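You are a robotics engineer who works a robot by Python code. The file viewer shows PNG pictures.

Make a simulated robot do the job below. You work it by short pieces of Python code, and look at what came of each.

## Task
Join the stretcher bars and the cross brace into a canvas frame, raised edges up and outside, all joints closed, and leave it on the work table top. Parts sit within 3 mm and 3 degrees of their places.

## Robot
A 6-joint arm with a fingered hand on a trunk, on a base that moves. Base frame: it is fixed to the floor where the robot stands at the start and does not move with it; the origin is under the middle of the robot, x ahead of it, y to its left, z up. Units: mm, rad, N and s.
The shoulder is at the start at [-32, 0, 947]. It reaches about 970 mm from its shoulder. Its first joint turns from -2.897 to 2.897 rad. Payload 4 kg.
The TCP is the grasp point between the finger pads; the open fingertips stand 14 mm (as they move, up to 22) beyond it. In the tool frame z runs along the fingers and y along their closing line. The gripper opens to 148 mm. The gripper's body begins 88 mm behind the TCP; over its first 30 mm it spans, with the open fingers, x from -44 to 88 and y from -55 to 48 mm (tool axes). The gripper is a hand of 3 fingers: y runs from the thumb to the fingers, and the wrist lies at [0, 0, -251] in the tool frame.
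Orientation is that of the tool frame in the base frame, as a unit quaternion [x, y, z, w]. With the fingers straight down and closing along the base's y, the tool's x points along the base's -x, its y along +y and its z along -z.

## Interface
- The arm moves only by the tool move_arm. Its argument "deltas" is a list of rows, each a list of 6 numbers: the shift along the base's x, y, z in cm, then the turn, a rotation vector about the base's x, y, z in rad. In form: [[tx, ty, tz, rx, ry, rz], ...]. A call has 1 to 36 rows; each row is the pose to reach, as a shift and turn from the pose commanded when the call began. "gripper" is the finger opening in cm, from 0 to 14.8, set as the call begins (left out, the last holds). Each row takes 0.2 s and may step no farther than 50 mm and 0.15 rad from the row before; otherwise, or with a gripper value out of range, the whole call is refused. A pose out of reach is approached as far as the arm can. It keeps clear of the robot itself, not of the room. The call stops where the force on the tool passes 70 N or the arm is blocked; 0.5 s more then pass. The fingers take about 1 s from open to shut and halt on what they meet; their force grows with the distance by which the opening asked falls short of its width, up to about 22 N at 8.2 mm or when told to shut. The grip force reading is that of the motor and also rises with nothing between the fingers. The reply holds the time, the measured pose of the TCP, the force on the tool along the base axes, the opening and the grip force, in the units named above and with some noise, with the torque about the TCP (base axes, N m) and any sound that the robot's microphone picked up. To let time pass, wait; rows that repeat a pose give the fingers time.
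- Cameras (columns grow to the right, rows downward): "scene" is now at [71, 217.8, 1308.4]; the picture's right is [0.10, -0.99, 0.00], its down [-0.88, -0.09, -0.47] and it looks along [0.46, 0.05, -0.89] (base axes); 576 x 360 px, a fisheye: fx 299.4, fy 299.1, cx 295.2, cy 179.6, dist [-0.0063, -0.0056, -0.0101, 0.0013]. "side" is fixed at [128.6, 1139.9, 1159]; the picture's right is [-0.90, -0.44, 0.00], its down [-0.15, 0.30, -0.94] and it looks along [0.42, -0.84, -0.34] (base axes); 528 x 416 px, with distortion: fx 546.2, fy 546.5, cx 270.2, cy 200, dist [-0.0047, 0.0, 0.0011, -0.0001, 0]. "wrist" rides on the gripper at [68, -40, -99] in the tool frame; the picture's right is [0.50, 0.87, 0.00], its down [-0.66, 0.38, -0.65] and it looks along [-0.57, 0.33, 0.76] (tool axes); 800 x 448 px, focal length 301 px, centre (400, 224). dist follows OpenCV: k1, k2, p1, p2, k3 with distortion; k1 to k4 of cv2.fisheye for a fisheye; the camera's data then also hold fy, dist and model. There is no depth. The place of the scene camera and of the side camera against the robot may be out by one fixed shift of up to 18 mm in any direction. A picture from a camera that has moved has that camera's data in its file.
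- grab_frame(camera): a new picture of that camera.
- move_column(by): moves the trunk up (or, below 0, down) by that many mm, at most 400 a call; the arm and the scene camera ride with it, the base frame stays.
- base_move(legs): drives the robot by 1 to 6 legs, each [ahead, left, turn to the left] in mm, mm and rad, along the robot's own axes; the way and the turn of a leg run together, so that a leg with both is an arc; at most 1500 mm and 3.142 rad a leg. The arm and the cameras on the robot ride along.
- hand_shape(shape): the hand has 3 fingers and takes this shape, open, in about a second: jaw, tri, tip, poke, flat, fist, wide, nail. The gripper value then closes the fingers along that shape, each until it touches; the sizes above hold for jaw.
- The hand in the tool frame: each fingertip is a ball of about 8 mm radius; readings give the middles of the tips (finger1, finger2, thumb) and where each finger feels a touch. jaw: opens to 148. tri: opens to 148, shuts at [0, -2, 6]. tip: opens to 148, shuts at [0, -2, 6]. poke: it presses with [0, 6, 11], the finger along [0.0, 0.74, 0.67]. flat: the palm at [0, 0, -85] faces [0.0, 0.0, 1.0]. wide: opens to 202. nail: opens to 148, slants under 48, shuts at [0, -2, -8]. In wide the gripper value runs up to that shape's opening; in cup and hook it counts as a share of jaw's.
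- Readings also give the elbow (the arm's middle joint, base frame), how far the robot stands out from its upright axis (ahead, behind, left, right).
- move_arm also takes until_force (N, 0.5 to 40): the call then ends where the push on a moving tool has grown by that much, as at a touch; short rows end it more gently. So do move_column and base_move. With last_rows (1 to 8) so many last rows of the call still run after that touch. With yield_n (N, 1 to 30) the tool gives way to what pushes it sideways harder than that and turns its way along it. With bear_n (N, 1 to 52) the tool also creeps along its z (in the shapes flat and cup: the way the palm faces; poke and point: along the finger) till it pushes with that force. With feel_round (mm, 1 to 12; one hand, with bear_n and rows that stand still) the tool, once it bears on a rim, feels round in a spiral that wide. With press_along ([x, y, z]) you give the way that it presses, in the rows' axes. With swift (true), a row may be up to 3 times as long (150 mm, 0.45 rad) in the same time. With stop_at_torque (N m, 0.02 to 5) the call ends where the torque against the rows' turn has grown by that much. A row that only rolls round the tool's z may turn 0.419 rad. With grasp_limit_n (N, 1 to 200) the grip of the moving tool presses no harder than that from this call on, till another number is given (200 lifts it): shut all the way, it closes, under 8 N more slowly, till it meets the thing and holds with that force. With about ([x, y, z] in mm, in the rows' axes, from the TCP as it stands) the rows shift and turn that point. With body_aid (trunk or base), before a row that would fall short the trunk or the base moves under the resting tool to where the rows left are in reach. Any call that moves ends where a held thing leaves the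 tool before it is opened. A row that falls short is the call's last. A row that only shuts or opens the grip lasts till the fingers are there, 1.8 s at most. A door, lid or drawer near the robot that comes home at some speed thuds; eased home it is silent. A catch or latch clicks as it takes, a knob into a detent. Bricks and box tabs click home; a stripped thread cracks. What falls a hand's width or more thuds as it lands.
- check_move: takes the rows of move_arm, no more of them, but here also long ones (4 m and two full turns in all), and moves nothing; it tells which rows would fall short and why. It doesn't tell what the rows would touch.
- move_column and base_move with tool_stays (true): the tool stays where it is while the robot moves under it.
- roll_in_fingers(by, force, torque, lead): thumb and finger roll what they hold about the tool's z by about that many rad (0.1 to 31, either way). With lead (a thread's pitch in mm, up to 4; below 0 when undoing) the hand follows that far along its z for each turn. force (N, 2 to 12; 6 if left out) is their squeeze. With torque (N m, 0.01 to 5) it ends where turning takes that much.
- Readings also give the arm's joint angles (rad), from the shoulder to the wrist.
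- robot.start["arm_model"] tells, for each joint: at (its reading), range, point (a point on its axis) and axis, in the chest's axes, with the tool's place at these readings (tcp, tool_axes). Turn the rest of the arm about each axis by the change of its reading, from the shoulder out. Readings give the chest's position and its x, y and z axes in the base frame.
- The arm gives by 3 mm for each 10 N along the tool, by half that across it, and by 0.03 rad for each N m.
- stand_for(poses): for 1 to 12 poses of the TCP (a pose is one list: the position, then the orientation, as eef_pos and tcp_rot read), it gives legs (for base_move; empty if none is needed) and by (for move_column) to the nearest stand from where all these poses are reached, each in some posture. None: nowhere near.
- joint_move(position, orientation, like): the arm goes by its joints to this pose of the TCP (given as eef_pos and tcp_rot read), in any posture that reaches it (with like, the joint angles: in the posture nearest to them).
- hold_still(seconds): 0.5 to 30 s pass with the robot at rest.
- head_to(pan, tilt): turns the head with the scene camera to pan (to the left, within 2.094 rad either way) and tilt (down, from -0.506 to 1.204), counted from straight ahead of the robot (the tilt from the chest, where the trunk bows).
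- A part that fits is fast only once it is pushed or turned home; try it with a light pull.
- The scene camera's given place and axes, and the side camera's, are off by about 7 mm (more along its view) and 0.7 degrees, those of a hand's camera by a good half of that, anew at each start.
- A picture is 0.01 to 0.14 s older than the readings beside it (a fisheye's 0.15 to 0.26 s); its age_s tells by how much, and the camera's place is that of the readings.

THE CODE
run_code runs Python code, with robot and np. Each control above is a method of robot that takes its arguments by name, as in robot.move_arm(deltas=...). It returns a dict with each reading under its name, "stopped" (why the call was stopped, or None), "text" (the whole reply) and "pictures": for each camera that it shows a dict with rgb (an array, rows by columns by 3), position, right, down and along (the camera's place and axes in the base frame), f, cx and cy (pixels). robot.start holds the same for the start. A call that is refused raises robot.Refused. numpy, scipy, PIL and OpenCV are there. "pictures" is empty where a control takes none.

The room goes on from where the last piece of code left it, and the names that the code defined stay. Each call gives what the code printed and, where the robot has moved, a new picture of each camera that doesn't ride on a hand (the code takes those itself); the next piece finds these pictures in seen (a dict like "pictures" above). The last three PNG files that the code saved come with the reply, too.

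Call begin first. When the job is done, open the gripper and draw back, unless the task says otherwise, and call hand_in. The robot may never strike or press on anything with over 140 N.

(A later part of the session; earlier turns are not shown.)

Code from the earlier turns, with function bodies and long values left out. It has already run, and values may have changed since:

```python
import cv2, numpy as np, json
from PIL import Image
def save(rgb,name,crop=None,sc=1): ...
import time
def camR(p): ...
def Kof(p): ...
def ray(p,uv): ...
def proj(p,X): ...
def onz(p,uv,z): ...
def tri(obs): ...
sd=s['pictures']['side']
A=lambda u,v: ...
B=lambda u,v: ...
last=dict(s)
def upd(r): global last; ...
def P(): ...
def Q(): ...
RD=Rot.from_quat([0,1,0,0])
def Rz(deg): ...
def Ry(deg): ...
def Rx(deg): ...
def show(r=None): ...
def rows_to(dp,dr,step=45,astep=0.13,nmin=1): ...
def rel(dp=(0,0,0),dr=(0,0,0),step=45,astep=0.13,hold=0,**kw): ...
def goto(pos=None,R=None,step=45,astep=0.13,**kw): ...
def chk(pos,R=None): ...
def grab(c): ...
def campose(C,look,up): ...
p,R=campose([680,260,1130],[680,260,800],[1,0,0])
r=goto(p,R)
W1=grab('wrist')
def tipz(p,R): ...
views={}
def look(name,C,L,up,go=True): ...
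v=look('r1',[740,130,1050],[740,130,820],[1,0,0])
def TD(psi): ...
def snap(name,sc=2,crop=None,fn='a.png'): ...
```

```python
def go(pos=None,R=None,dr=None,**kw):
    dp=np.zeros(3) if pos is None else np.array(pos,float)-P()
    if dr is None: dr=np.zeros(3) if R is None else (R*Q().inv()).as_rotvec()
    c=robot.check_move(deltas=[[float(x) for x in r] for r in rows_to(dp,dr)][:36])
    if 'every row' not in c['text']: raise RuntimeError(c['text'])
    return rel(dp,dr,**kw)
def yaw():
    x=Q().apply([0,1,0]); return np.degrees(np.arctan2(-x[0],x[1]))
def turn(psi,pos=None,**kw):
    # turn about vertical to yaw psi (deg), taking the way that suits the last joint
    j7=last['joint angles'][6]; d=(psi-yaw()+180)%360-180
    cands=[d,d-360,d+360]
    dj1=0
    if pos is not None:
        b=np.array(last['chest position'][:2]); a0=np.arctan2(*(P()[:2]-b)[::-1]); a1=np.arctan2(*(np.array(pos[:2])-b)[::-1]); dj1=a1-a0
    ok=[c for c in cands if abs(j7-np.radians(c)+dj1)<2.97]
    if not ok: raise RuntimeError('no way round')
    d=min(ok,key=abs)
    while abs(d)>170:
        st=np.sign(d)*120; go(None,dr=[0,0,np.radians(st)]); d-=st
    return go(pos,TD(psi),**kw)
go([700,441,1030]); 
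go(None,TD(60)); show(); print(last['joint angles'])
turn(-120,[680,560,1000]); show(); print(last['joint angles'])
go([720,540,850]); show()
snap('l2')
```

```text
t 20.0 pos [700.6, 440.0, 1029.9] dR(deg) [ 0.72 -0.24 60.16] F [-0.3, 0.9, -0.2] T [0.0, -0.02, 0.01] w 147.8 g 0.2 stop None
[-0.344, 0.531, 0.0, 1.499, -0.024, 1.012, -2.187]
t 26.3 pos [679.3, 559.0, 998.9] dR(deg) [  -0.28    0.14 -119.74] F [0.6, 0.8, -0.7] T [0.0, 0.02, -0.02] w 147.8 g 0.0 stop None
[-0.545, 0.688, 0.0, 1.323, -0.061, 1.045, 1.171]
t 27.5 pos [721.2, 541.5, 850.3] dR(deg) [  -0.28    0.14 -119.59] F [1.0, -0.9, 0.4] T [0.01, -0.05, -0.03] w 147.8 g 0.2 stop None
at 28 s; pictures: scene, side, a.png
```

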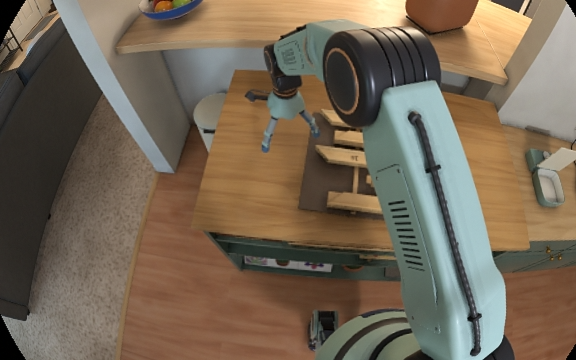

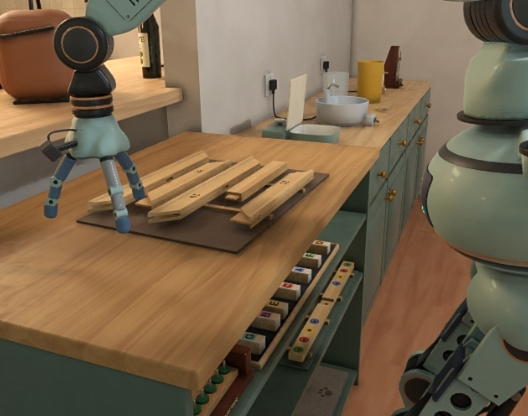

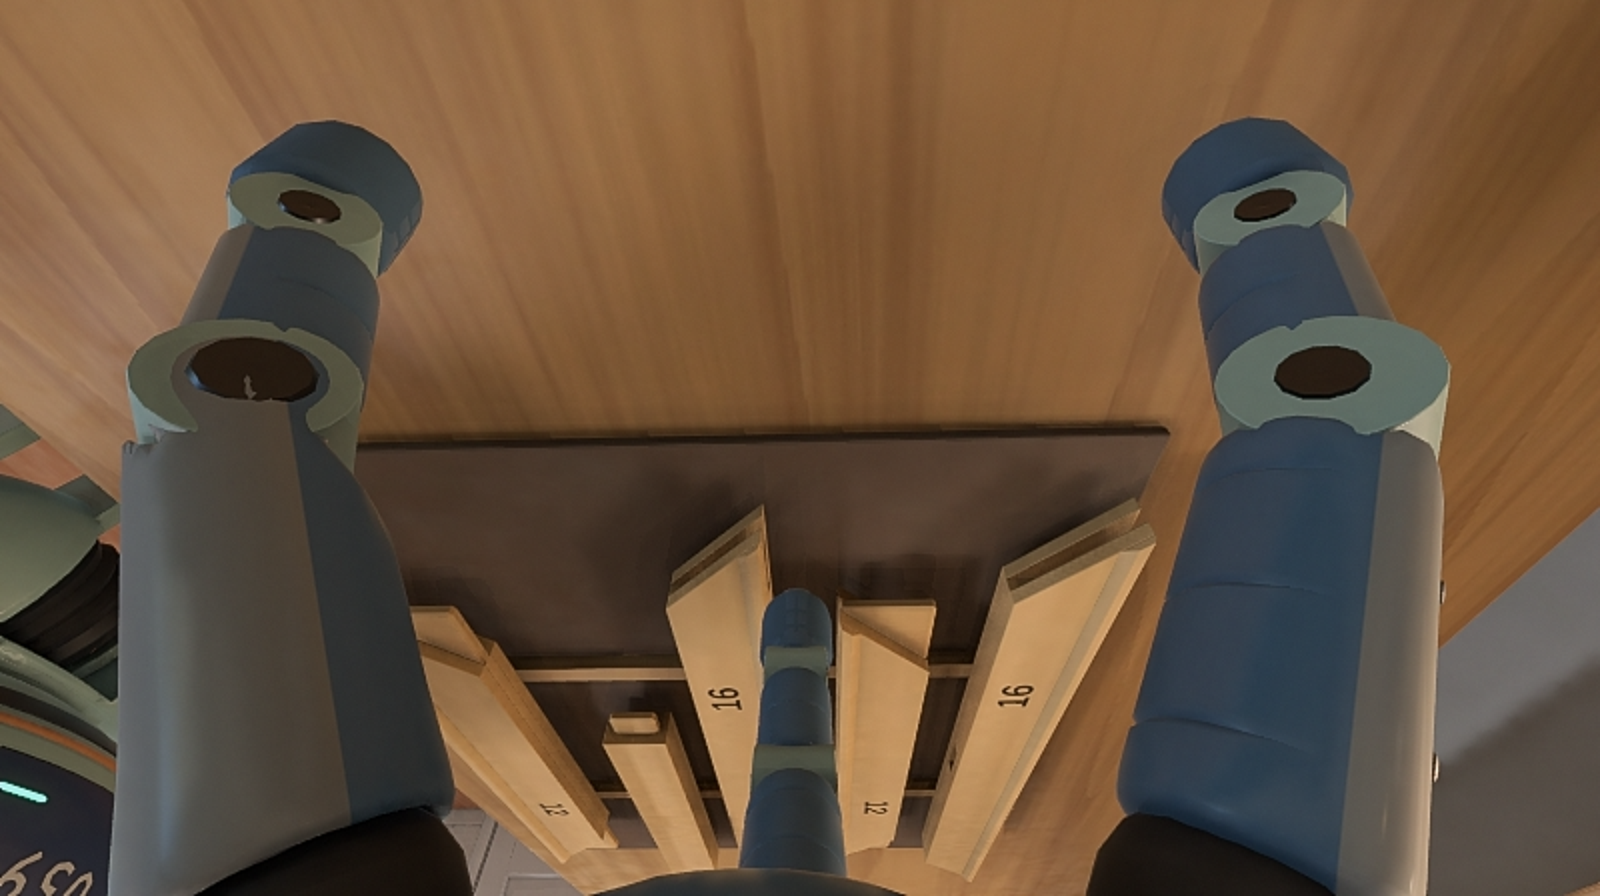

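```python
def savef(rgb,name,crop=None,sc=1,flip=True,gam=1.0):
    im=Image.fromarray((255*(np.asarray(rgb)/255.)**gam).astype(np.uint8))
    if crop: im=im.crop(crop)
    im=im.resize((int(im.width*sc),int(im.height*sc)),Image.LANCZOS)
    if flip: im=im.rotate(180)
    im.save(name)
savef(views['l2']['rgb'],'a.png',(280,230,600,400),5)
go([760,470,880]); turn(-75,[775,470,870]); show()
v=snap('l3',fn=None); savef(v['rgb'],'b.png',None,2)
```

```text
t 30.4 pos [774.6, 470.1, 869.6] dR(deg) [  0.12   0.   -75.05] F [0.3, -0.3, 0.2] T [0.0, 0.01, -0.01] w 147.8 g 0.1 stop None
at 31 s; pictures: scene, side, a.png, b.png
```

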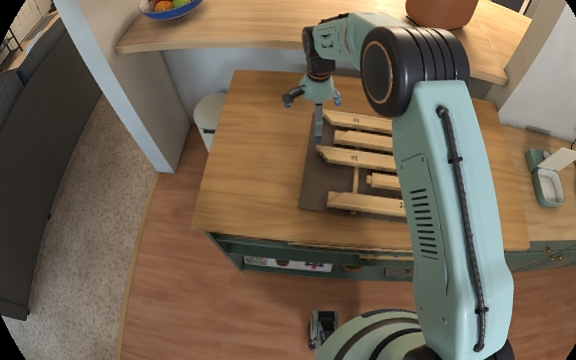

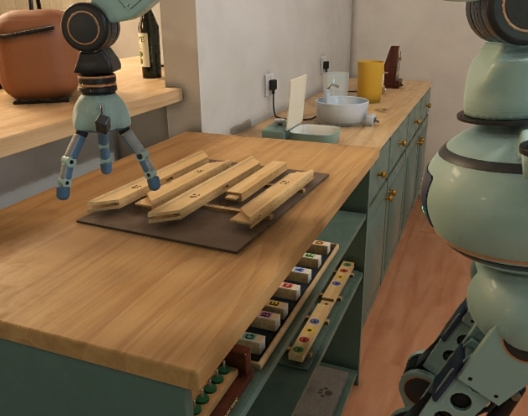

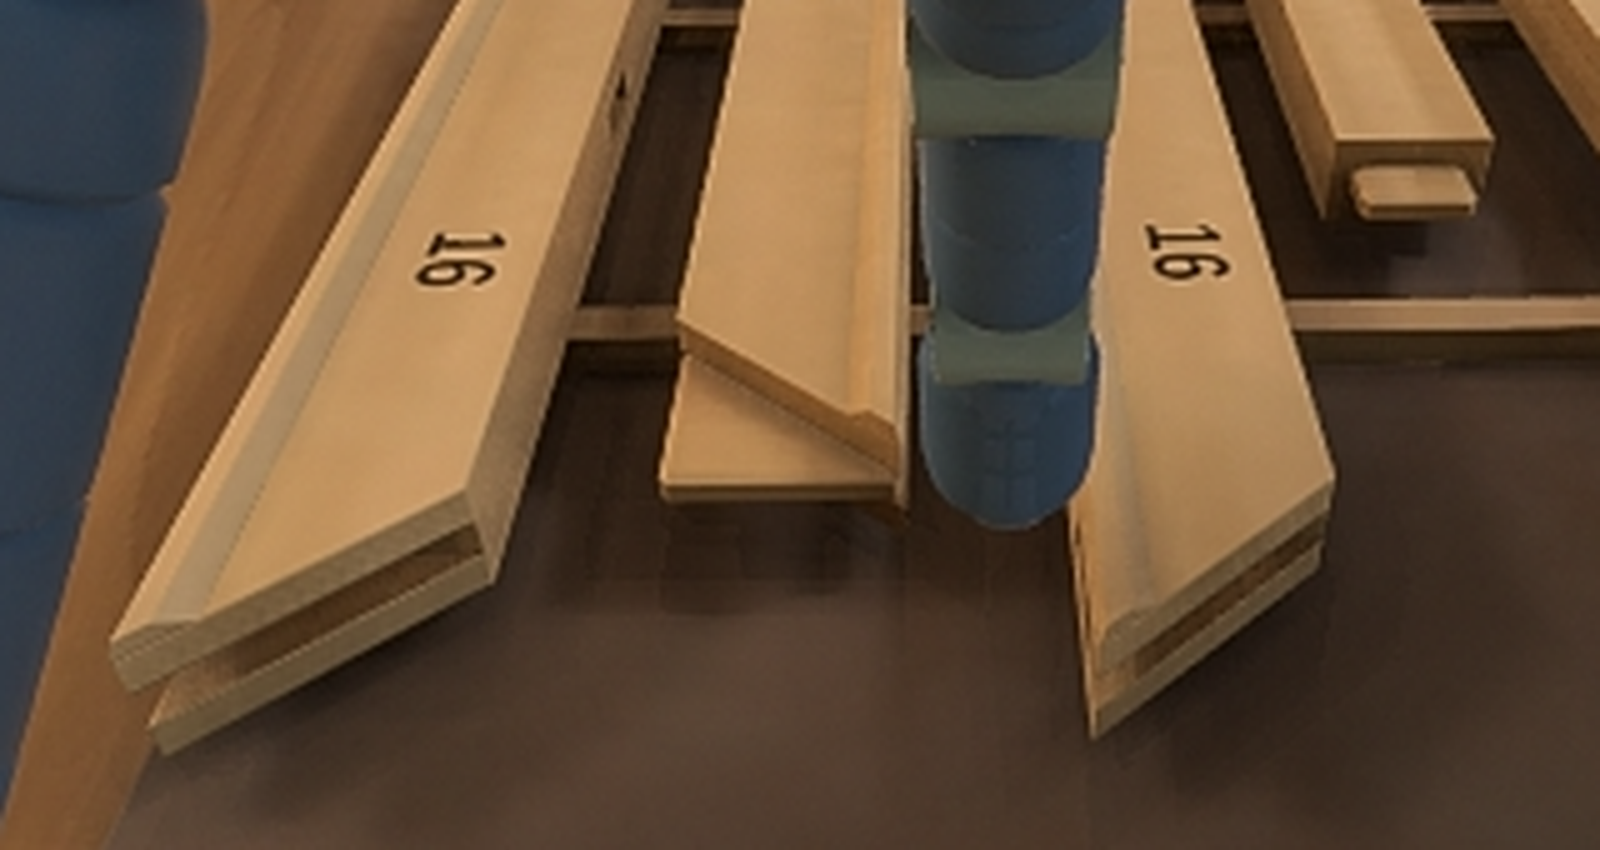

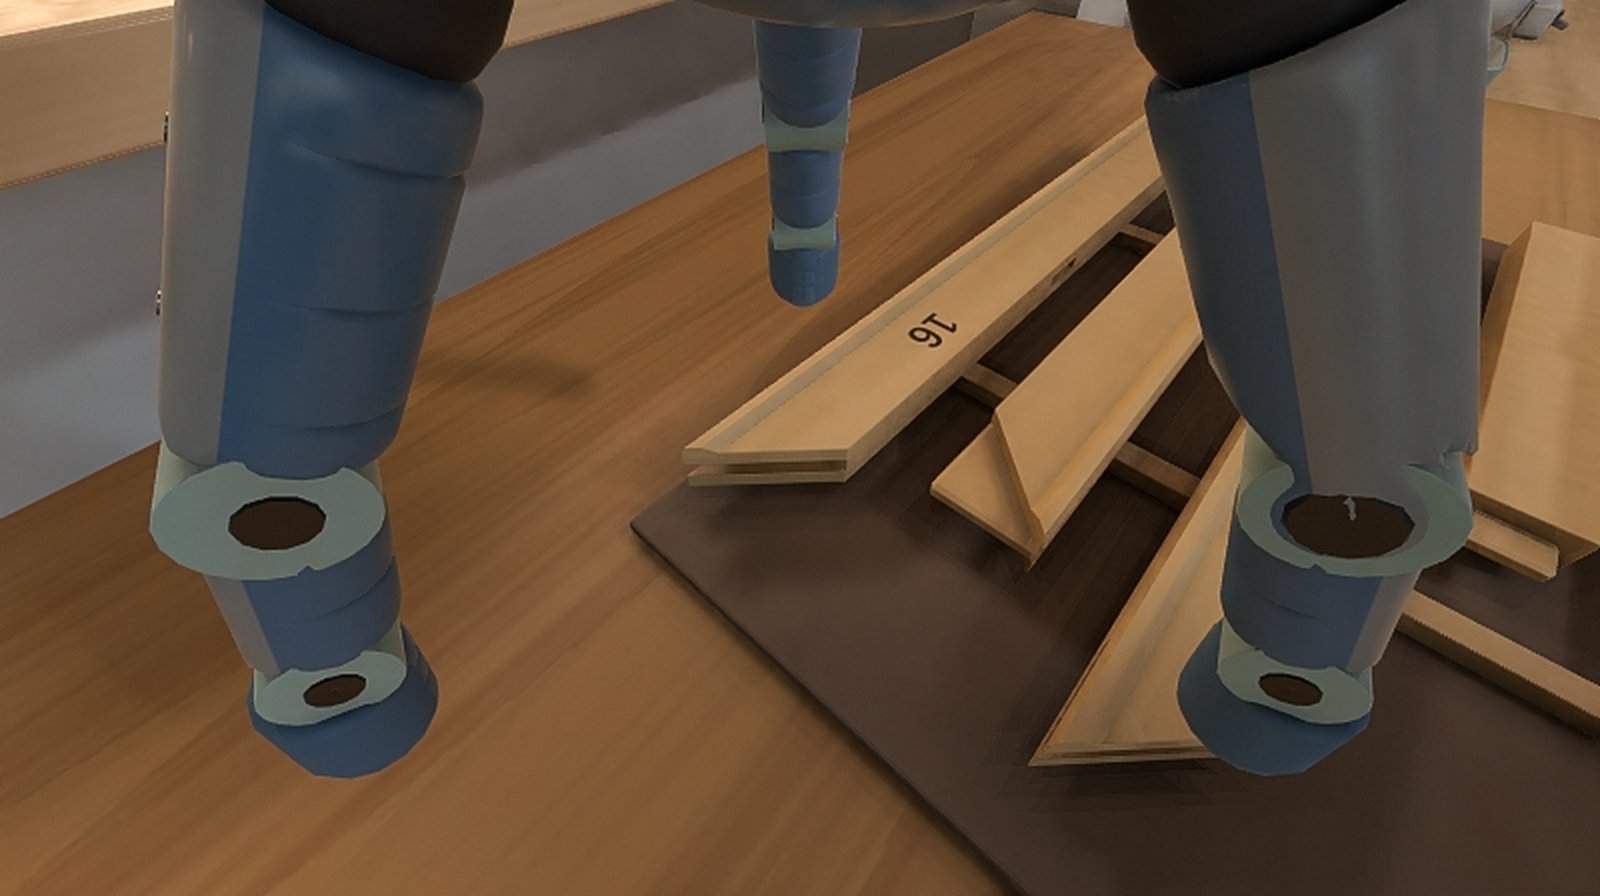

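```python
H=lambda u,v:((u+.5)/2-.5,(v+.5)/2-.5)
HF=lambda u,v:(799-((u+.5)/2-.5),447-((v+.5)/2-.5))
Z=lambda u,v:(280+319-((u+.5)/5-.5),230+169-((v+.5)/5-.5))
T_,l1,l2,l3=views['top'],views['l1'],views['l2'],views['l3']
def pt(n,obs):
    X,e=tri(obs);print(n,X,[list(x) for x in e]);return X
pt('L2 tip top',[(T_,H(414,127)),(l1,H(648,169)),(l2,Z(110,643)),(l3,HF(684,450))])
pt('L2 tip bot',[(l2,Z(165,756)),(l3,HF(692,486)),(sd,B(112,332))])
pt('L2 inner top',[(T_,H(502,203)),(l1,H(756,268)),(l2,Z(465,490)),(l3,HF(846,451))])
pt('L2 inner bot',[(T_,H(510,214)),(l1,H(758,282)),(l2,Z(496,582)),(l3,HF(844,481))])
pt('L1 tip top',[(T_,H(421,384)),(l1,H(657,517)),(l2,Z(1100,630))])
pt('L1 inner top',[(T_,H(500,458)),(l2,Z(1335,478))])
pt('S2 inner top',[(T_,H(591,247)),(l1,H(886,335)),(l2,Z(680,318)),(l3,HF(996,407))])
pt('S2 tenon corner',[(T_,H(522,256)),(l1,H(784,341)),(l2,Z(662,484)),(l3,HF(932,484))])
pt('S2 tip top',[(T_,H(517,326)),(l1,H(787,442)),(l2,Z(892,420)),(l3,HF(1045,538))])
pt('S2 right tip',[(T_,H(1103,304)),(l1,H(1592,409))])
pt('S2 right inner',[(T_,H(1023,233)),(l1,H(1477,313))])
pt('B top far',[(T_,H(743,492)),(l1,H(1085,661)),(l2,Z(1337,140))])
pt('B top near',[(T_,H(745,558)),(l1,H(1091,752)),(l2,Z(1493,138))])
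pt('mat corner',[(T_,H(407,139)),(l1,H(613,180)),(l2,H(1169,433)),(l3,HF(631,526))])
```

```text
L2 tip top [845.56 459.4  812.85] [[np.float64(1.9), np.float64(1.3)], [np.float64(-0.6), np.float64(2.4)], [np.float64(-1.0), np.float64(0.1)], [np.float64(4.0), np.float64(3.2)]]
L2 tip bot [835.18 463.87 803.09] [[np.float64(-8.2), np.float64(7.9)], [np.float64(1.6), np.float64(0.5)], [np.float64(-3.4), np.float64(2.0)]]
L2 inner top [807.96 416.86 807.96] [[np.float64(0.4), np.float64(0.9)], [np.float64(0.2), np.float64(2.6)], [np.float64(-0.4), np.float64(-0.7)], [np.float64(3.1), np.float64(3.5)]]
L2 inner bot [806.99 418.49 792.37] [[np.float64(1.7), np.float64(1.9)], [np.float64(-1.3), np.float64(2.0)], [np.float64(0.2), np.float64(0.7)], [np.float64(3.6), np.float64(2.8)]]
L1 tip top [710.22 456.14 813.66] [[np.float64(0.5), np.float64(0.9)], [np.float64(-0.7), np.float64(1.2)], [np.float64(2.6), np.float64(0.3)]]
L1 inner top [671.04 416.4  811.49] [[np.float64(-0.3), np.float64(1.2)], [np.float64(1.7), np.float64(0.0)]]
S2 inner top [781.06 366.61 811.91] [[np.float64(1.5), np.float64(3.0)], [np.float64(-1.2), np.float64(1.7)], [np.float64(0.6), np.float64(1.4)], [np.float64(4.6), np.float64(2.5)]]
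S2 tenon corner [779.32 406.56 804.3 ] [[np.float64(1.5), np.float64(2.3)], [np.float64(-0.7), np.float64(2.6)], [np.float64(0.5), np.float64(1.5)], [np.float64(5.4), np.float64(2.5)]]
S2 tip top [739.51 405.3  814.45] [[np.float64(0.6), np.float64(2.1)], [np.float64(-0.9), np.float64(1.1)], [np.float64(-0.8), np.float64(0.0)], [np.float64(4.9), np.float64(4.4)]]
S2 right tip [752.57 101.14 820.78] [[np.float64(-0.2), np.float64(0.5)], [np.float64(0.4), np.float64(-0.6)]]
S2 right inner [789.49 141.92 818.81] [[np.float64(-0.2), np.float64(0.7)], [np.float64(0.6), np.float64(-0.9)]]
B top far [652.88 287.26 809.13] [[np.float64(0.2), np.float64(1.6)], [np.float64(-1.1), np.float64(0.2)], [np.float64(1.9), np.float64(0.3)]]
B top near [617.93 285.72 809.53] [[np.float64(0.5), np.float64(1.4)], [np.float64(-1.9), np.float64(-1.2)], [np.float64(0.8), np.float64(0.8)]]
mat corner [854.94 483.06 781.8 ] [[np.float64(1.9), np.float64(1.3)], [np.float64(-0.7), np.float64(2.3)], [np.float64(-1.1), np.float64(0.2)], [np.float64(4.1), np.float64(3.3)]]
at 31 s; pictures: none, as the robot has not moved
```

```python
go([740,400,900])
plan=[('c1',-30,[720,300,890]),('c2',-30,[600,280,890]),('c3',30,[600,130,890]),('c4',60,[760,110,890]),('c5',-120,[640,220,890]),('c6',-200,[760,230,890]),('c7',-210,[620,350,890])]
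for n,psi,p in plan:
    try:
        turn(psi,p); snap(n,fn=None); print(n,last['eef_pos'],last['joint angles'],last['chest position'])
    except RuntimeError as e: print(n,e)
ims=[np.asarray(views[n]['rgb'])[::-1,::-1] for n,_,_ in plan if n in views]
while len(ims)%2: ims.append(np.zeros_like(ims[0]))
save(np.vstack([np.hstack(ims[i:i+2]) for i in range(0,len(ims),2)]),'a.png')
```

```text
c1 [720.9, 300.9, 888.7] [-0.087, 0.698, 0.0, 1.655, -0.014, 0.684, -0.864] [154.9, 206.3, 1153.6]
c2 [599.9, 280.1, 891.4] [-0.086, 0.489, 0.0, 2.115, -0.019, 0.431, -0.866] [154.9, 206.3, 1153.6]
c3 [600.6, 129.1, 890.4] [0.267, 0.499, 0.0, 2.107, 0.051, 0.435, -2.328] [154.9, 206.3, 1153.6]
c4 [759.2, 111.0, 888.2] [0.25, 0.785, 0.0, 1.475, 0.031, 0.784, -2.806] [154.9, 206.3, 1153.6]
c5 [638.6, 217.6, 891.0] [0.058, 0.545, 0.0, 1.997, 0.005, 0.497, 0.538] [154.9, 206.3, 1153.6]
c6 [760.5, 229.4, 889.3] [0.04, 0.764, 0.0, 1.508, 0.0, 0.766, 1.96] [154.9, 206.3, 1153.6]
c7 [620.9, 352.4, 889.1] [-0.236, 0.553, 0.0, 1.984, -0.047, 0.501, 2.45] [154.9, 206.2, 1153.6]
at 51 s; pictures: scene, side, a.png
```

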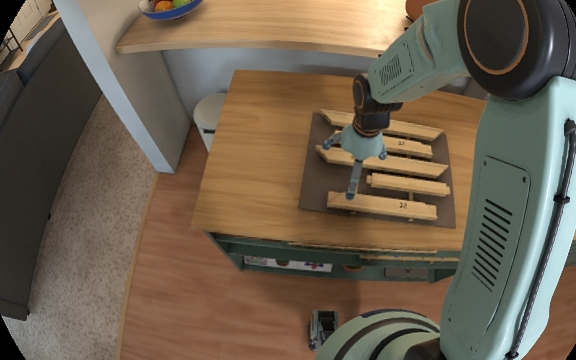

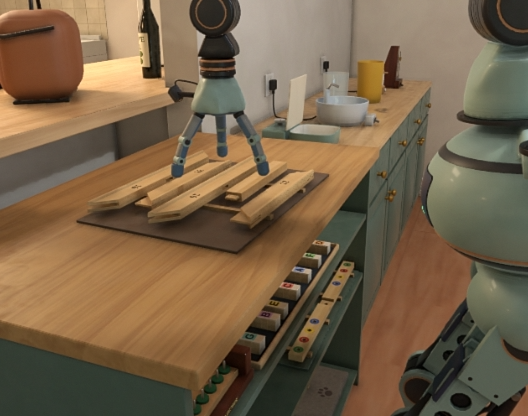

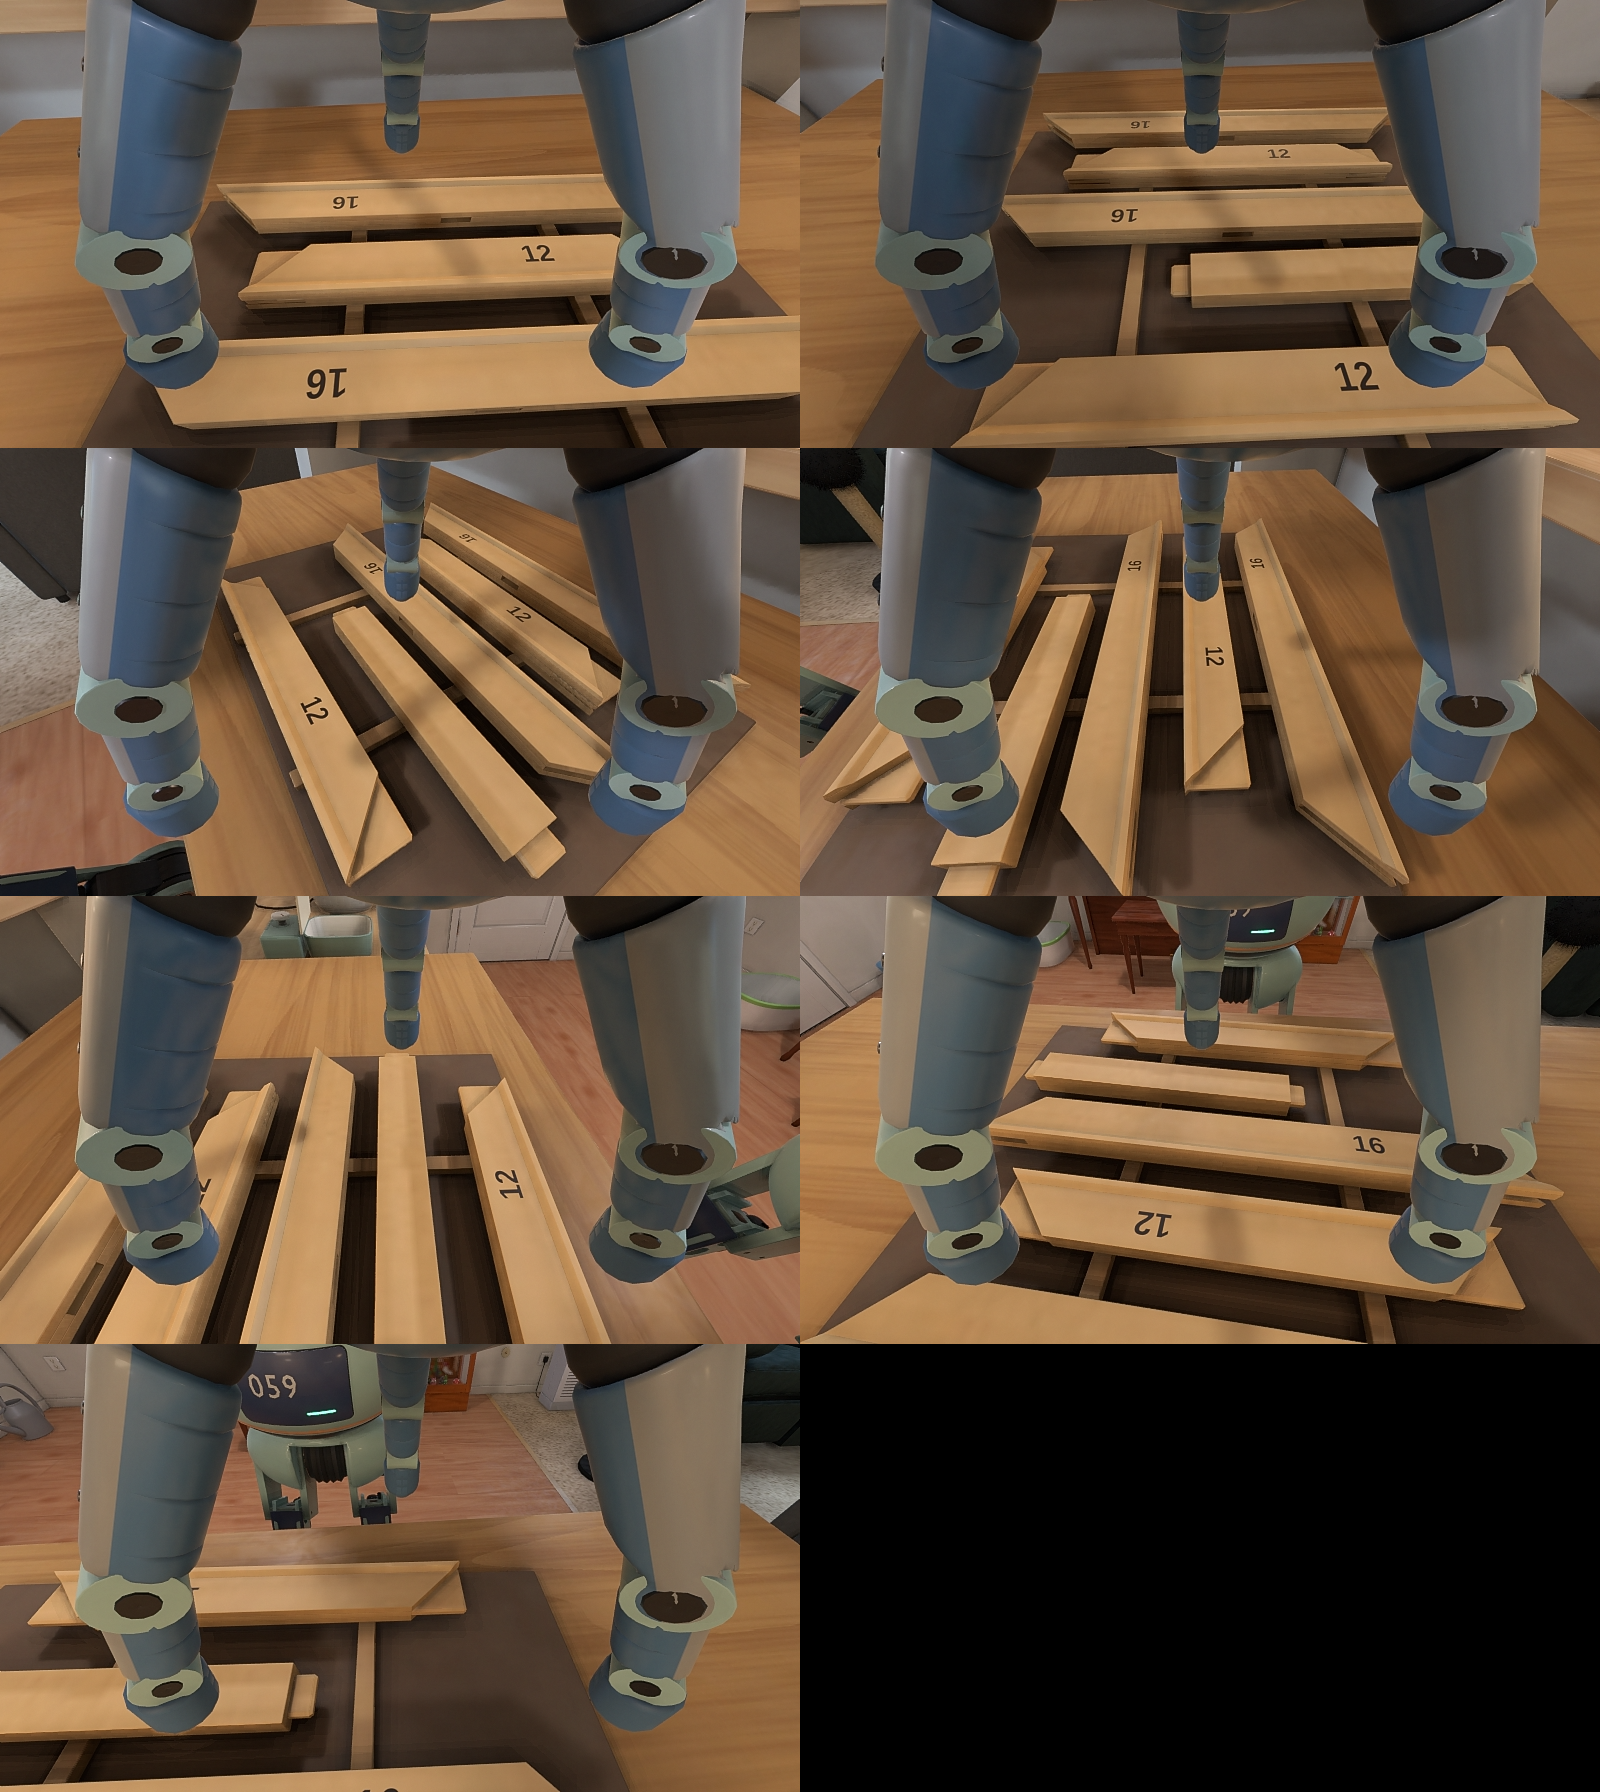

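```python
src='''
import numpy as np, cv2
from scipy.spatial.transform import Rotation as Rot
from scipy.optimize import least_squares
from scipy.ndimage import map_coordinates, gaussian_filter
def prism(poly,z0,z1):
    poly=np.array(poly,float)
    if np.sum(poly[:,0]*np.roll(poly[:,1],-1)-poly[:,1]*np.roll(poly[:,0],-1))<0: poly=poly[::-1]
    e=np.roll(poly,-1,0)-poly; n=np.c_[e[:,1],-e[:,0]]; n/=np.linalg.norm(n,axis=1)[:,None]
    N=np.r_[np.c_[n,np.zeros(len(n))],[[0,0,1],[0,0,-1]]]; d=np.r_[(n*poly).sum(1),z1,-z0]
    return N,d
def rect(x0,x1,y0,y1): return [(x0,y0),(x1,y0),(x1,y1),(x0,y1)]
def model(kind,D):
    W,T,t1,t2=D['W'],D['T'],D['t1'],D['t2']; E=[];S=[]
    if kind in 'LS':
        h=D['L'+kind]/2; tr=[(-h,0),(h,0),(h-W,W),(-h+W,W)]
        E+=[((-h+W,W,T),(h-W,W,T)),((-h+W,W,0),(h-W,W,0)),((-h,0,0),(h,0,0)),((-h+2,0,T+D['h0']),(h-2,0,T+D['h0']))]
        for s in(1,-1): E+=[((s*(h-9),9,T),(s*(h-W),W,T)),((s*h,0,0),(s*(h-W),W,0))]
        S+=[prism([(-h+1,1),(h-1,1),(h-5,5),(-h+5,5)],T,T+D['hb'])]
        if kind=='L':
            S+=[prism(tr,0,t1),prism(tr,t2,T),prism(rect(-h+W,h-W,0,W),0,T)]
            m=D['mw']/2
            E+=[((-m,W,D['m2']),(m,W,D['m2'])),((-m,W,D['m1']),(m,W,D['m1']))]
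            for s in(1,-1): E+=[((s*m,W,D['m1']),(s*m,W,D['m2'])),((s*(h-1),1,t2),(s*(h-W+2),W-2,t2)),((s*(h-1),1,t1),(s*(h-W+2),W-2,t1))]
        else:
            e=h-D['te']; w=W-D['tw']; z=D['tz']
            S+=[prism(tr,0,T),prism(rect(-e,e,1,w),t1+.5,z)]
            for s in(1,-1): E+=[((s*e,3,z),(s*e,w-2,z)),((s*(e-2),w,z),(s*(h-W+2),w,z))]
    if kind=='B':
        h=D['LB']/2;w=D['WB']/2;T=D['TB'];e=h+D['bl'];b=D['bw']/2;z=D['bz']
        S+=[prism(rect(-h,h,-w,w),0,T),prism(rect(-e,e,-b,b),T-z,z)]
        for s in(1,-1):
            for zz in(0,T): E+=[((-h,s*w,zz),(h,s*w,zz)),((s*h,-w,zz),(s*h,w,zz))]
            E+=[((s*e,-b+2,z),(s*e,b-2,z)),((s*h,b,z),(s*(e-2),b,z)),((s*h,-b,z),(s*(e-2),-b,z))]
    if kind=='M':
        a,b=D['Ma']/2,D['Mb']/2
        E+=[((-a,-b,0),(a,-b,0)),((-a,b,0),(a,b,0)),((-a,-b,0),(-a,b,0)),((a,-b,0),(a,b,0))]
    if kind=='K':
        a,b,t=D['Ka']/2,D['Kb']/2,D['Kt']
        S+=[prism(rect(-a,a,-b,b),-t,0)]
        E+=[((-a,-b,0),(a,-b,0)),((-a,b,0),(a,b,0)),((-a,-b,0),(-a,b,0)),((a,-b,0),(a,b,0))]
    return np.array(E,float),S
def pose(q):
    # x,y,z,yaw(deg),roll about own x(deg),pitch(deg)
    q=list(q)+[0]*(6-len(q))
    return Rot.from_euler('ZYX',[q[3],q[5],q[4]],degrees=True).as_matrix(),np.array(q[:3],float)
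def cam(v,he,dv=None):
    R=np.array([v['right'],v['down'],v['along']],float); c=np.array(v['position'],float)
    if dv is not None: c=c+dv[:3]; R=R@Rot.from_rotvec(np.radians(dv[3:6])).as_matrix().T
    c=c+R.T@np.array(he[:3]); R=Rot.from_rotvec(np.radians(he[3:6])).as_matrix()@R
    return R,c,v['f']*(1+he[6]/100),v['cx']+he[7],v['cy']+he[8]
def pj(C,X):
    R,c,f,cx,cy=C; y=(X-c)@R.T
    return y[:,:2]/y[:,2:]*f+[cx,cy],y[:,2]
def hidden(c,X,solids):
    hid=np.zeros(len(X),bool)
    for (R,t),S in solids:
        o=(X-t)@R; d=(c-t)@R-o
        for N,dd in S:
            num=(dd-0.25)[None]-o@N.T; den=d@N.T
            with np.errstate(divide='ignore',invalid='ignore'): tt=num/den
            lo=np.where(den<0,tt,-np.inf).max(1).clip(0,None); hi=np.where(den>0,tt,np.inf).min(1).clip(None,1)
            hid|=(lo<hi)
    return hid
def samples(v,C,parts,D,mask,sp=4,only=None):
    mods={n:model(n[0],D) for n in parts}; sol=[(pose(parts[n]),mods[n][1]) for n in parts]; out=[]
    for n in parts:
        if only and n not in only: continue
        R,t=pose(parts[n]); E=mods[n][0]@R.T+t
        for i,(a,b) in enumerate(E):
            k=int(np.clip(np.linalg.norm(b-a)/sp*2,3,50)); s=(np.arange(k)+1)/(k+1); X=a+s[:,None]*(b-a)
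            uv,z=pj(C,X); uv2,_=pj(C,X+(b-a)*1e-3)
            ok=(z>20)&(uv[:,0]>4)&(uv[:,0]<795)&(uv[:,1]>4)&(uv[:,1]<443)
            if not ok.any(): continue
            if mask is not None: ok[ok]&=~mask[uv[ok,1].astype(int),uv[ok,0].astype(int)]
            ok&=~hidden(C[1],X,sol)
            if not ok.any(): continue
            d=uv2-uv; d/=np.linalg.norm(d,axis=1)[:,None]
            out.append((n,i,s[ok],uv[ok],d[ok]))
    return out
def match(v,smp,r,thr=5):
    if 'g' not in v: v['g']=[gaussian_filter(np.asarray(v['rgb'],float)[:,:,k],0.5) for k in range(3)]
    out=[];o=np.arange(-r-.5,r+.51,.25)
    for n,i,s,uv,d in smp:
        nr=np.c_[-d[:,1],d[:,0]]; pr=0
        pr=np.zeros((3,len(s),len(o)))
        for a in(-1.5,0,1.5):
            p=uv[:,None]+o[None,:,None]*nr[:,None]+a*d[:,None]
            for k in range(3): pr[k]+=map_coordinates(v['g'][k],[p[...,1],p[...,0]],order=1,mode='nearest')/3
        g=np.sqrt(((pr[:,:,4:]-pr[:,:,:-4])**2).mean(0)); oo=o[2:-2]
        pk=np.zeros_like(g,bool); pk[:,1:-1]=(g[:,1:-1]>=g[:,2:])&(g[:,1:-1]>g[:,:-2])
        sc=g*pk*np.exp(-.5*(oo/(r*.7))**2); j=sc.argmax(1); ar=np.arange(len(s)); ok=(sc[ar,j]>0)&(g[ar,j]>thr)
        if not ok.any(): continue
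        j=j.clip(1,len(oo)-2); den=g[ar,j-1]-2*g[ar,j]+g[ar,j+1]; off=oo[j]+.25*np.clip(.5*(g[ar,j-1]-g[ar,j+1])/np.where(abs(den)<1e-9,-1,den),-1,1)
        out.append((n,i,s[ok],(uv+off[:,None]*nr)[ok],nr[ok],np.clip(g[ar,j]/25,.2,1)[ok]))
    return out
def pack(m):
    o={}
    for n in set(x[0] for x in m):
        L=[x for x in m if x[0]==n]
        o[n]=(np.concatenate([np.full(len(x[2]),x[1]) for x in L]),)+tuple(np.concatenate([x[k] for x in L]) for k in(2,3,4,5))
    return o
def resid(C,pk,EW):
    r=[np.zeros(0)]
    for n in sorted(pk):
        i,s,uv,nr,w=pk[n]; E=EW[n]; X=E[i,0]+s[:,None]*(E[i,1]-E[i,0])
        r.append(((pj(C,X)[0]-uv)*nr).sum(1)*w)
    return np.concatenate(r)
def world(parts,D):
    o={}
    for n in parts:
        R,t=pose(parts[n]); o[n]=model(n[0],D)[0]@R.T+t
    return o
def overlay(v,C,parts,D,mask=None,sc=2,only=None,flip=True):
    im=cv2.resize(np.ascontiguousarray(v['rgb']),None,fx=sc,fy=sc,interpolation=cv2.INTER_CUBIC)
    for n,i,s,uv,d in samples(v,C,parts,D,mask,2,only):
        for p in uv: cv2.circle(im,tuple(int(x) for x in np.round(((p+.5)*sc-.5)*8)),8,(0,255,255),-1,cv2.LINE_AA,3)
    return im[::-1,::-1] if flip else im
'''
open('vis.py','w').write(src); exec(src)
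# finger mask for the open hand
mask0=np.zeros((448,800),np.uint8)
for poly in ([(225,170),(290,118),(370,116),(428,175),(425,230),(385,280),(385,450),(420,560),(462,790),(480,896),(100,896),(115,440),(120,350),(180,320),(220,230)],
             [(1155,175),(1230,110),(1300,118),(1360,170),(1358,240),(1395,315),(1455,350),(1450,896),(1080,896),(1110,780),(1150,600),(1205,440),(1195,280)],
             [(755,600),(795,582),(838,600),(852,896),(735,896)],[(560,896),(700,865),(880,865),(1000,896)]):
    cv2.fillPoly(mask0,[(np.array(poly)/2).astype(np.int32)],1)
mask0=cv2.dilate(mask0,np.ones((7,7),np.uint8))>0
# rough bundle adjustment on picked points
pts=[[('top',H(414,127)),('l1',H(648,169)),('l2',Z(110,643)),('l3',HF(684,450))],
[('top',H(502,203)),('l1',H(756,268)),('l2',Z(465,490)),('l3',HF(846,451))],
[('top',H(510,214)),('l1',H(758,282)),('l2',Z(496,582)),('l3',HF(844,481))],
[('top',H(591,247)),('l1',H(886,335)),('l2',Z(680,318)),('l3',HF(996,407)),('c1',(799-310,447-244)),('c6',(799-656,447-(1294-896)))][:5],
[('top',H(743,492)),('l1',H(1085,661)),('l2',Z(1337,140)),('c2',(799-390,447-254)),('c7',(799-290,447-(1713-1344)))],
[('top',H(745,558)),('l1',H(1091,752)),('l2',Z(1493,138)),('c2',(799-391,447-296)),('c7',(799-293,447-(1663-1344)))],
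[('top',H(407,139)),('l1',H(613,180)),('l2',H(1169,433)),('l3',HF(631,526))],
[('top',H(1126,436)),('c4',(799-262,447-(809-448))),('c5',(799-353,447-(1073-896))),('c6',(799-246,447-(1097-896)))]]
X0=np.array([tri([(views[n],uv) for n,uv in o])[0] for o in pts])
def f(x):
    he=np.r_[x[:6],0,0,0];X=x[6:].reshape(-1,3)
    return np.concatenate([pj(cam(views[n],he),X[i:i+1])[0][0]-uv for i,o in enumerate(pts) for n,uv in o]+[x[:3]/5,x[3:6]/.5])
o=least_squares(f,np.r_[np.zeros(6),X0.ravel()],loss='soft_l1');print(o.x[:6]);print(o.x[6:].reshape(-1,3));print(o.fun)
he=np.r_[o.x[:6],0,0,0]
```

```text
[ 2.06  1.85  3.78  0.03  0.31 -0.24]
[[844.11 457.53 813.25]
 [807.2  415.69 807.62]
 [806.05 417.24 792.52]
 [779.87 365.85 811.39]
 [651.15 287.85 808.87]
 [617.94 285.68 809.02]
 [853.4  480.77 782.87]
 [682.72  87.41 811.67]]
[ 0.7  -0.08 -1.14 -0.24 -1.29 -0.25  0.28  0.87 -0.57 -0.62  0.04 -0.13 -0.56 -1.78 -0.53  0.78  0.82  0.5  -1.29 -0.4  -0.15  0.02 -0.09  0.31  0.57  1.86
 -0.85 -0.34 -0.19  0.47  0.14 -0.29 -0.29  0.65 -0.83  1.68  0.02  1.15 -0.16 -0.24  1.5  -0.49  6.28 -8.21  0.24  0.1   0.09 -1.88  0.28  0.29  0.09 -0.09
 -0.22  0.95  0.97  0.05 -0.97 -0.05 -1.3  -0.11  0.84  1.02 -1.28 -0.4   1.29 -0.16  1.58 -0.75  0.56  0.18  0.41  0.37  0.76  0.06  0.62 -0.48]
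at 51 s; pictures: none, as the robot has not moved
```

```python
D=dict(W=40,T=18,t1=6,t2=12,LL=406,LS=305,h0=1.5,hb=3,mw=25,m1=6,m2=12,te=.7,tw=.5,tz=11.7,LB=225,WB=34,TB=18,bl=13,bw=24,bz=11.7,Ma=450,Mb=320,Ka=310,Kb=10,Kt=10)
def bp(name,uv,z):
    R,c,f,cx,cy=cam(views[name],he); uv=np.array(uv,float).reshape(-1,2)
    d=np.c_[(uv-[cx,cy])/f,np.ones(len(uv))]@R
    return c+d*((z-c[2])/d[:,2])[:,None]
def barinit(a,b,z=813,z0=792):
    X=bp('top',[H(*a),H(*b)],z); m=X.mean(0); d=X[1]-X[0]; print(np.linalg.norm(d))
    return [m[0],m[1],z0,np.degrees(np.arctan2(d[1],d[0])),0,0]
parts={'L2':barinit((1191,98),(414,127)),'L1':barinit((1202,358),(421,384)),'S2':barinit((517,326),(1103,304)),'S1':barinit((531,712),(1114,692)),'B':barinit((1173.5,511.5),(744,525),810)}
X=bp('top',[H(407,139),H(1197,107),H(422,716)],782); c=(X[1]+X[2])/2; D['Ma']=np.linalg.norm(X[0]-X[1]);D['Mb']=np.linalg.norm(X[0]-X[2])
parts['M']=[c[0],c[1],782,np.degrees(np.arctan2(*(X[0]-X[1])[1::-1])),0,0]
for n,a,b in(('K1',(661,225),(674,610)),('K2',(948,215),(961,600))):
    X=bp('top',[H(*a),H(*b)],792); d=X[0]-X[1]; d/=np.linalg.norm(d); m=X[0]+d*((c-X[0])@d)
    parts[n]=[m[0],m[1],792,np.degrees(np.arctan2(d[1],d[0])),0,0]
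parts={k:np.array(v,float) for k,v in parts.items()}
vn=['top','l1','l2','l3','c1','c2','c3','c4','c5','c6','c7']
dvs={n:np.zeros(6) for n in vn}
def fitall(r,dk,free,fit_he=True):
    global he,D,parts,dvs
    pk={n:pack(match(views[n],samples(views[n],cam(views[n],he,dvs[n]),parts,D,mask0,6),r)) for n in vn}
    def un(x):
        h=x[:9];i=9;d=dict(D)
        for k in dk: d[k]=x[i];i+=1
        p={k:v.copy() for k,v in parts.items()}
        for n,j in free: p[n][j]=x[i];i+=1
        return h,d,p,x[i:].reshape(-1,6)
    x0=np.r_[he,[D[k] for k in dk],[parts[n][j] for n,j in free],np.concatenate([dvs[n] for n in vn])]
    def f(x):
        h,d,p,dv=un(x);EW=world(p,d)
        return np.concatenate([resid(cam(views[n],h,dv[i]),pk[n],EW) for i,n in enumerate(vn)])
    def g(x):
        h,d,p,dv=un(x); r_=f(x); r_=np.sign(r_)*np.sqrt(.25*np.log1p(r_**2/.25))
        return np.r_[r_,(dv/[.2,.2,.2,.04,.04,.04]).ravel()*1.5,h/[4,4,4,.5,.5,.5,.3,.7,.7],(x[9:9+len(dk)]-x0[9:9+len(dk)])*.2]
    o=least_squares(g,x0,max_nfev=12,diff_step=None)
    he,D,parts,dv=un(o.x);dvs={n:dv[i] for i,n in enumerate(vn)};rr=f(o.x);print(r,len(rr),'med',np.median(abs(rr)))
free=[(n,j) for n in parts for j in range(4)]
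t=time.time()
for r_ in (5,3): fitall(r_,['W','T','LL','LS','LB','WB','TB','Ma','Mb','bl','Ka'],free)
free+=[(n,j) for n in ('B','L1','L2','S1','S2') for j in (4,5)]
for r_ in (2.5,1.5,1.5): fitall(r_,[k for k in D if k not in('hb','Kt')],free)
print(time.time()-t,he);print({k:round(float(v),2) for k,v in D.items()})
for n in parts: print(n,parts[n])
for n in vn: print(n,dvs[n])
save(overlay(views['c1'],cam(views['c1'],he,dvs['c1']),parts,D,mask0),'a.png')
save(overlay(views['l2'],cam(views['l2'],he,dvs['l2']),parts,D,mask0,sc=5),'b.png',(1000,240,2950,1100))
```

```text
405.956339019998
407.8965211793698
306.11253633700306
304.4086934311468
226.21119845571684
5 8231 med 0.24853275529485433
3 8145 med 0.22137949249065547
2.5 8110 med 0.1710536412277876
1.5 8149 med 0.1712093232127613
1.5 8293 med 0.17403265380766722
64.06419920921326 [ 2.19  1.14  5.02  0.06  0.28 -0.05  0.13  0.   -0.55]
{'W': 39.7, 'T': 18.68, 't1': 6.58, 't2': 12.63, 'LL': 404.99, 'LS': 304.23, 'h0': 2.05, 'hb': 3.0, 'mw': 24.89, 'm1': 6.46, 'm2': 12.57, 'te': -0.04, 'tw': -0.29, 'tz': 11.31, 'LB': 224.4, 'WB': 33.94, 'TB': 17.5, 'bl': 14.23, 'bw': 24.11, 'bz': 10.34, 'Ma': 449.82, 'Mb': 330.17, 'Ka': 310.05, 'Kb': 11.72, 'Kt': 10.0}
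L2 [851.33 256.11 791.78  91.96  -0.63  -0.01]
L1 [716.07 251.48 792.01  91.95  -1.01   0.05]
S2 [744.41 252.36 792.24 -88.07  -1.61  -0.07]
S1 [543.18 245.27 791.92 -88.01  -0.58   0.01]
B [639.14 174.18 792.42  91.99  -0.07   0.75]
M [696.21 250.71 783.35  92.02   0.     0.  ]
K1 [694.12 330.71 791.77   1.97   0.     0.  ]
K2 [701.02 170.66 792.07   2.04   0.     0.  ]
top [-0.14 -0.01 -0.02  0.01  0.03 -0.05]
l1 [ 0.21  0.26 -0.18  0.06 -0.05  0.05]
l2 [-0.21 -0.15 -0.06  0.01  0.04 -0.03]
l3 [-0.14  0.12  0.03 -0.01  0.03  0.03]
c1 [ 0.33  0.01  0.02 -0.   -0.04  0.02]
c2 [-0.14  0.09 -0.07  0.02  0.02  0.01]
c3 [ 0.14  0.29  0.35  0.09 -0.05 -0.02]
c4 [-0.09 -0.47  0.33 -0.01  0.04 -0.  ]
c5 [ 0.05  0.13  0.06  0.02 -0.01 -0.01]
c6 [-0.27 -0.22 -0.37 -0.03 -0.02  0.02]
c7 [ 0.26 -0.04 -0.09 -0.01 -0.04  0.03]
at 51 s; pictures: a.png, b.png
```

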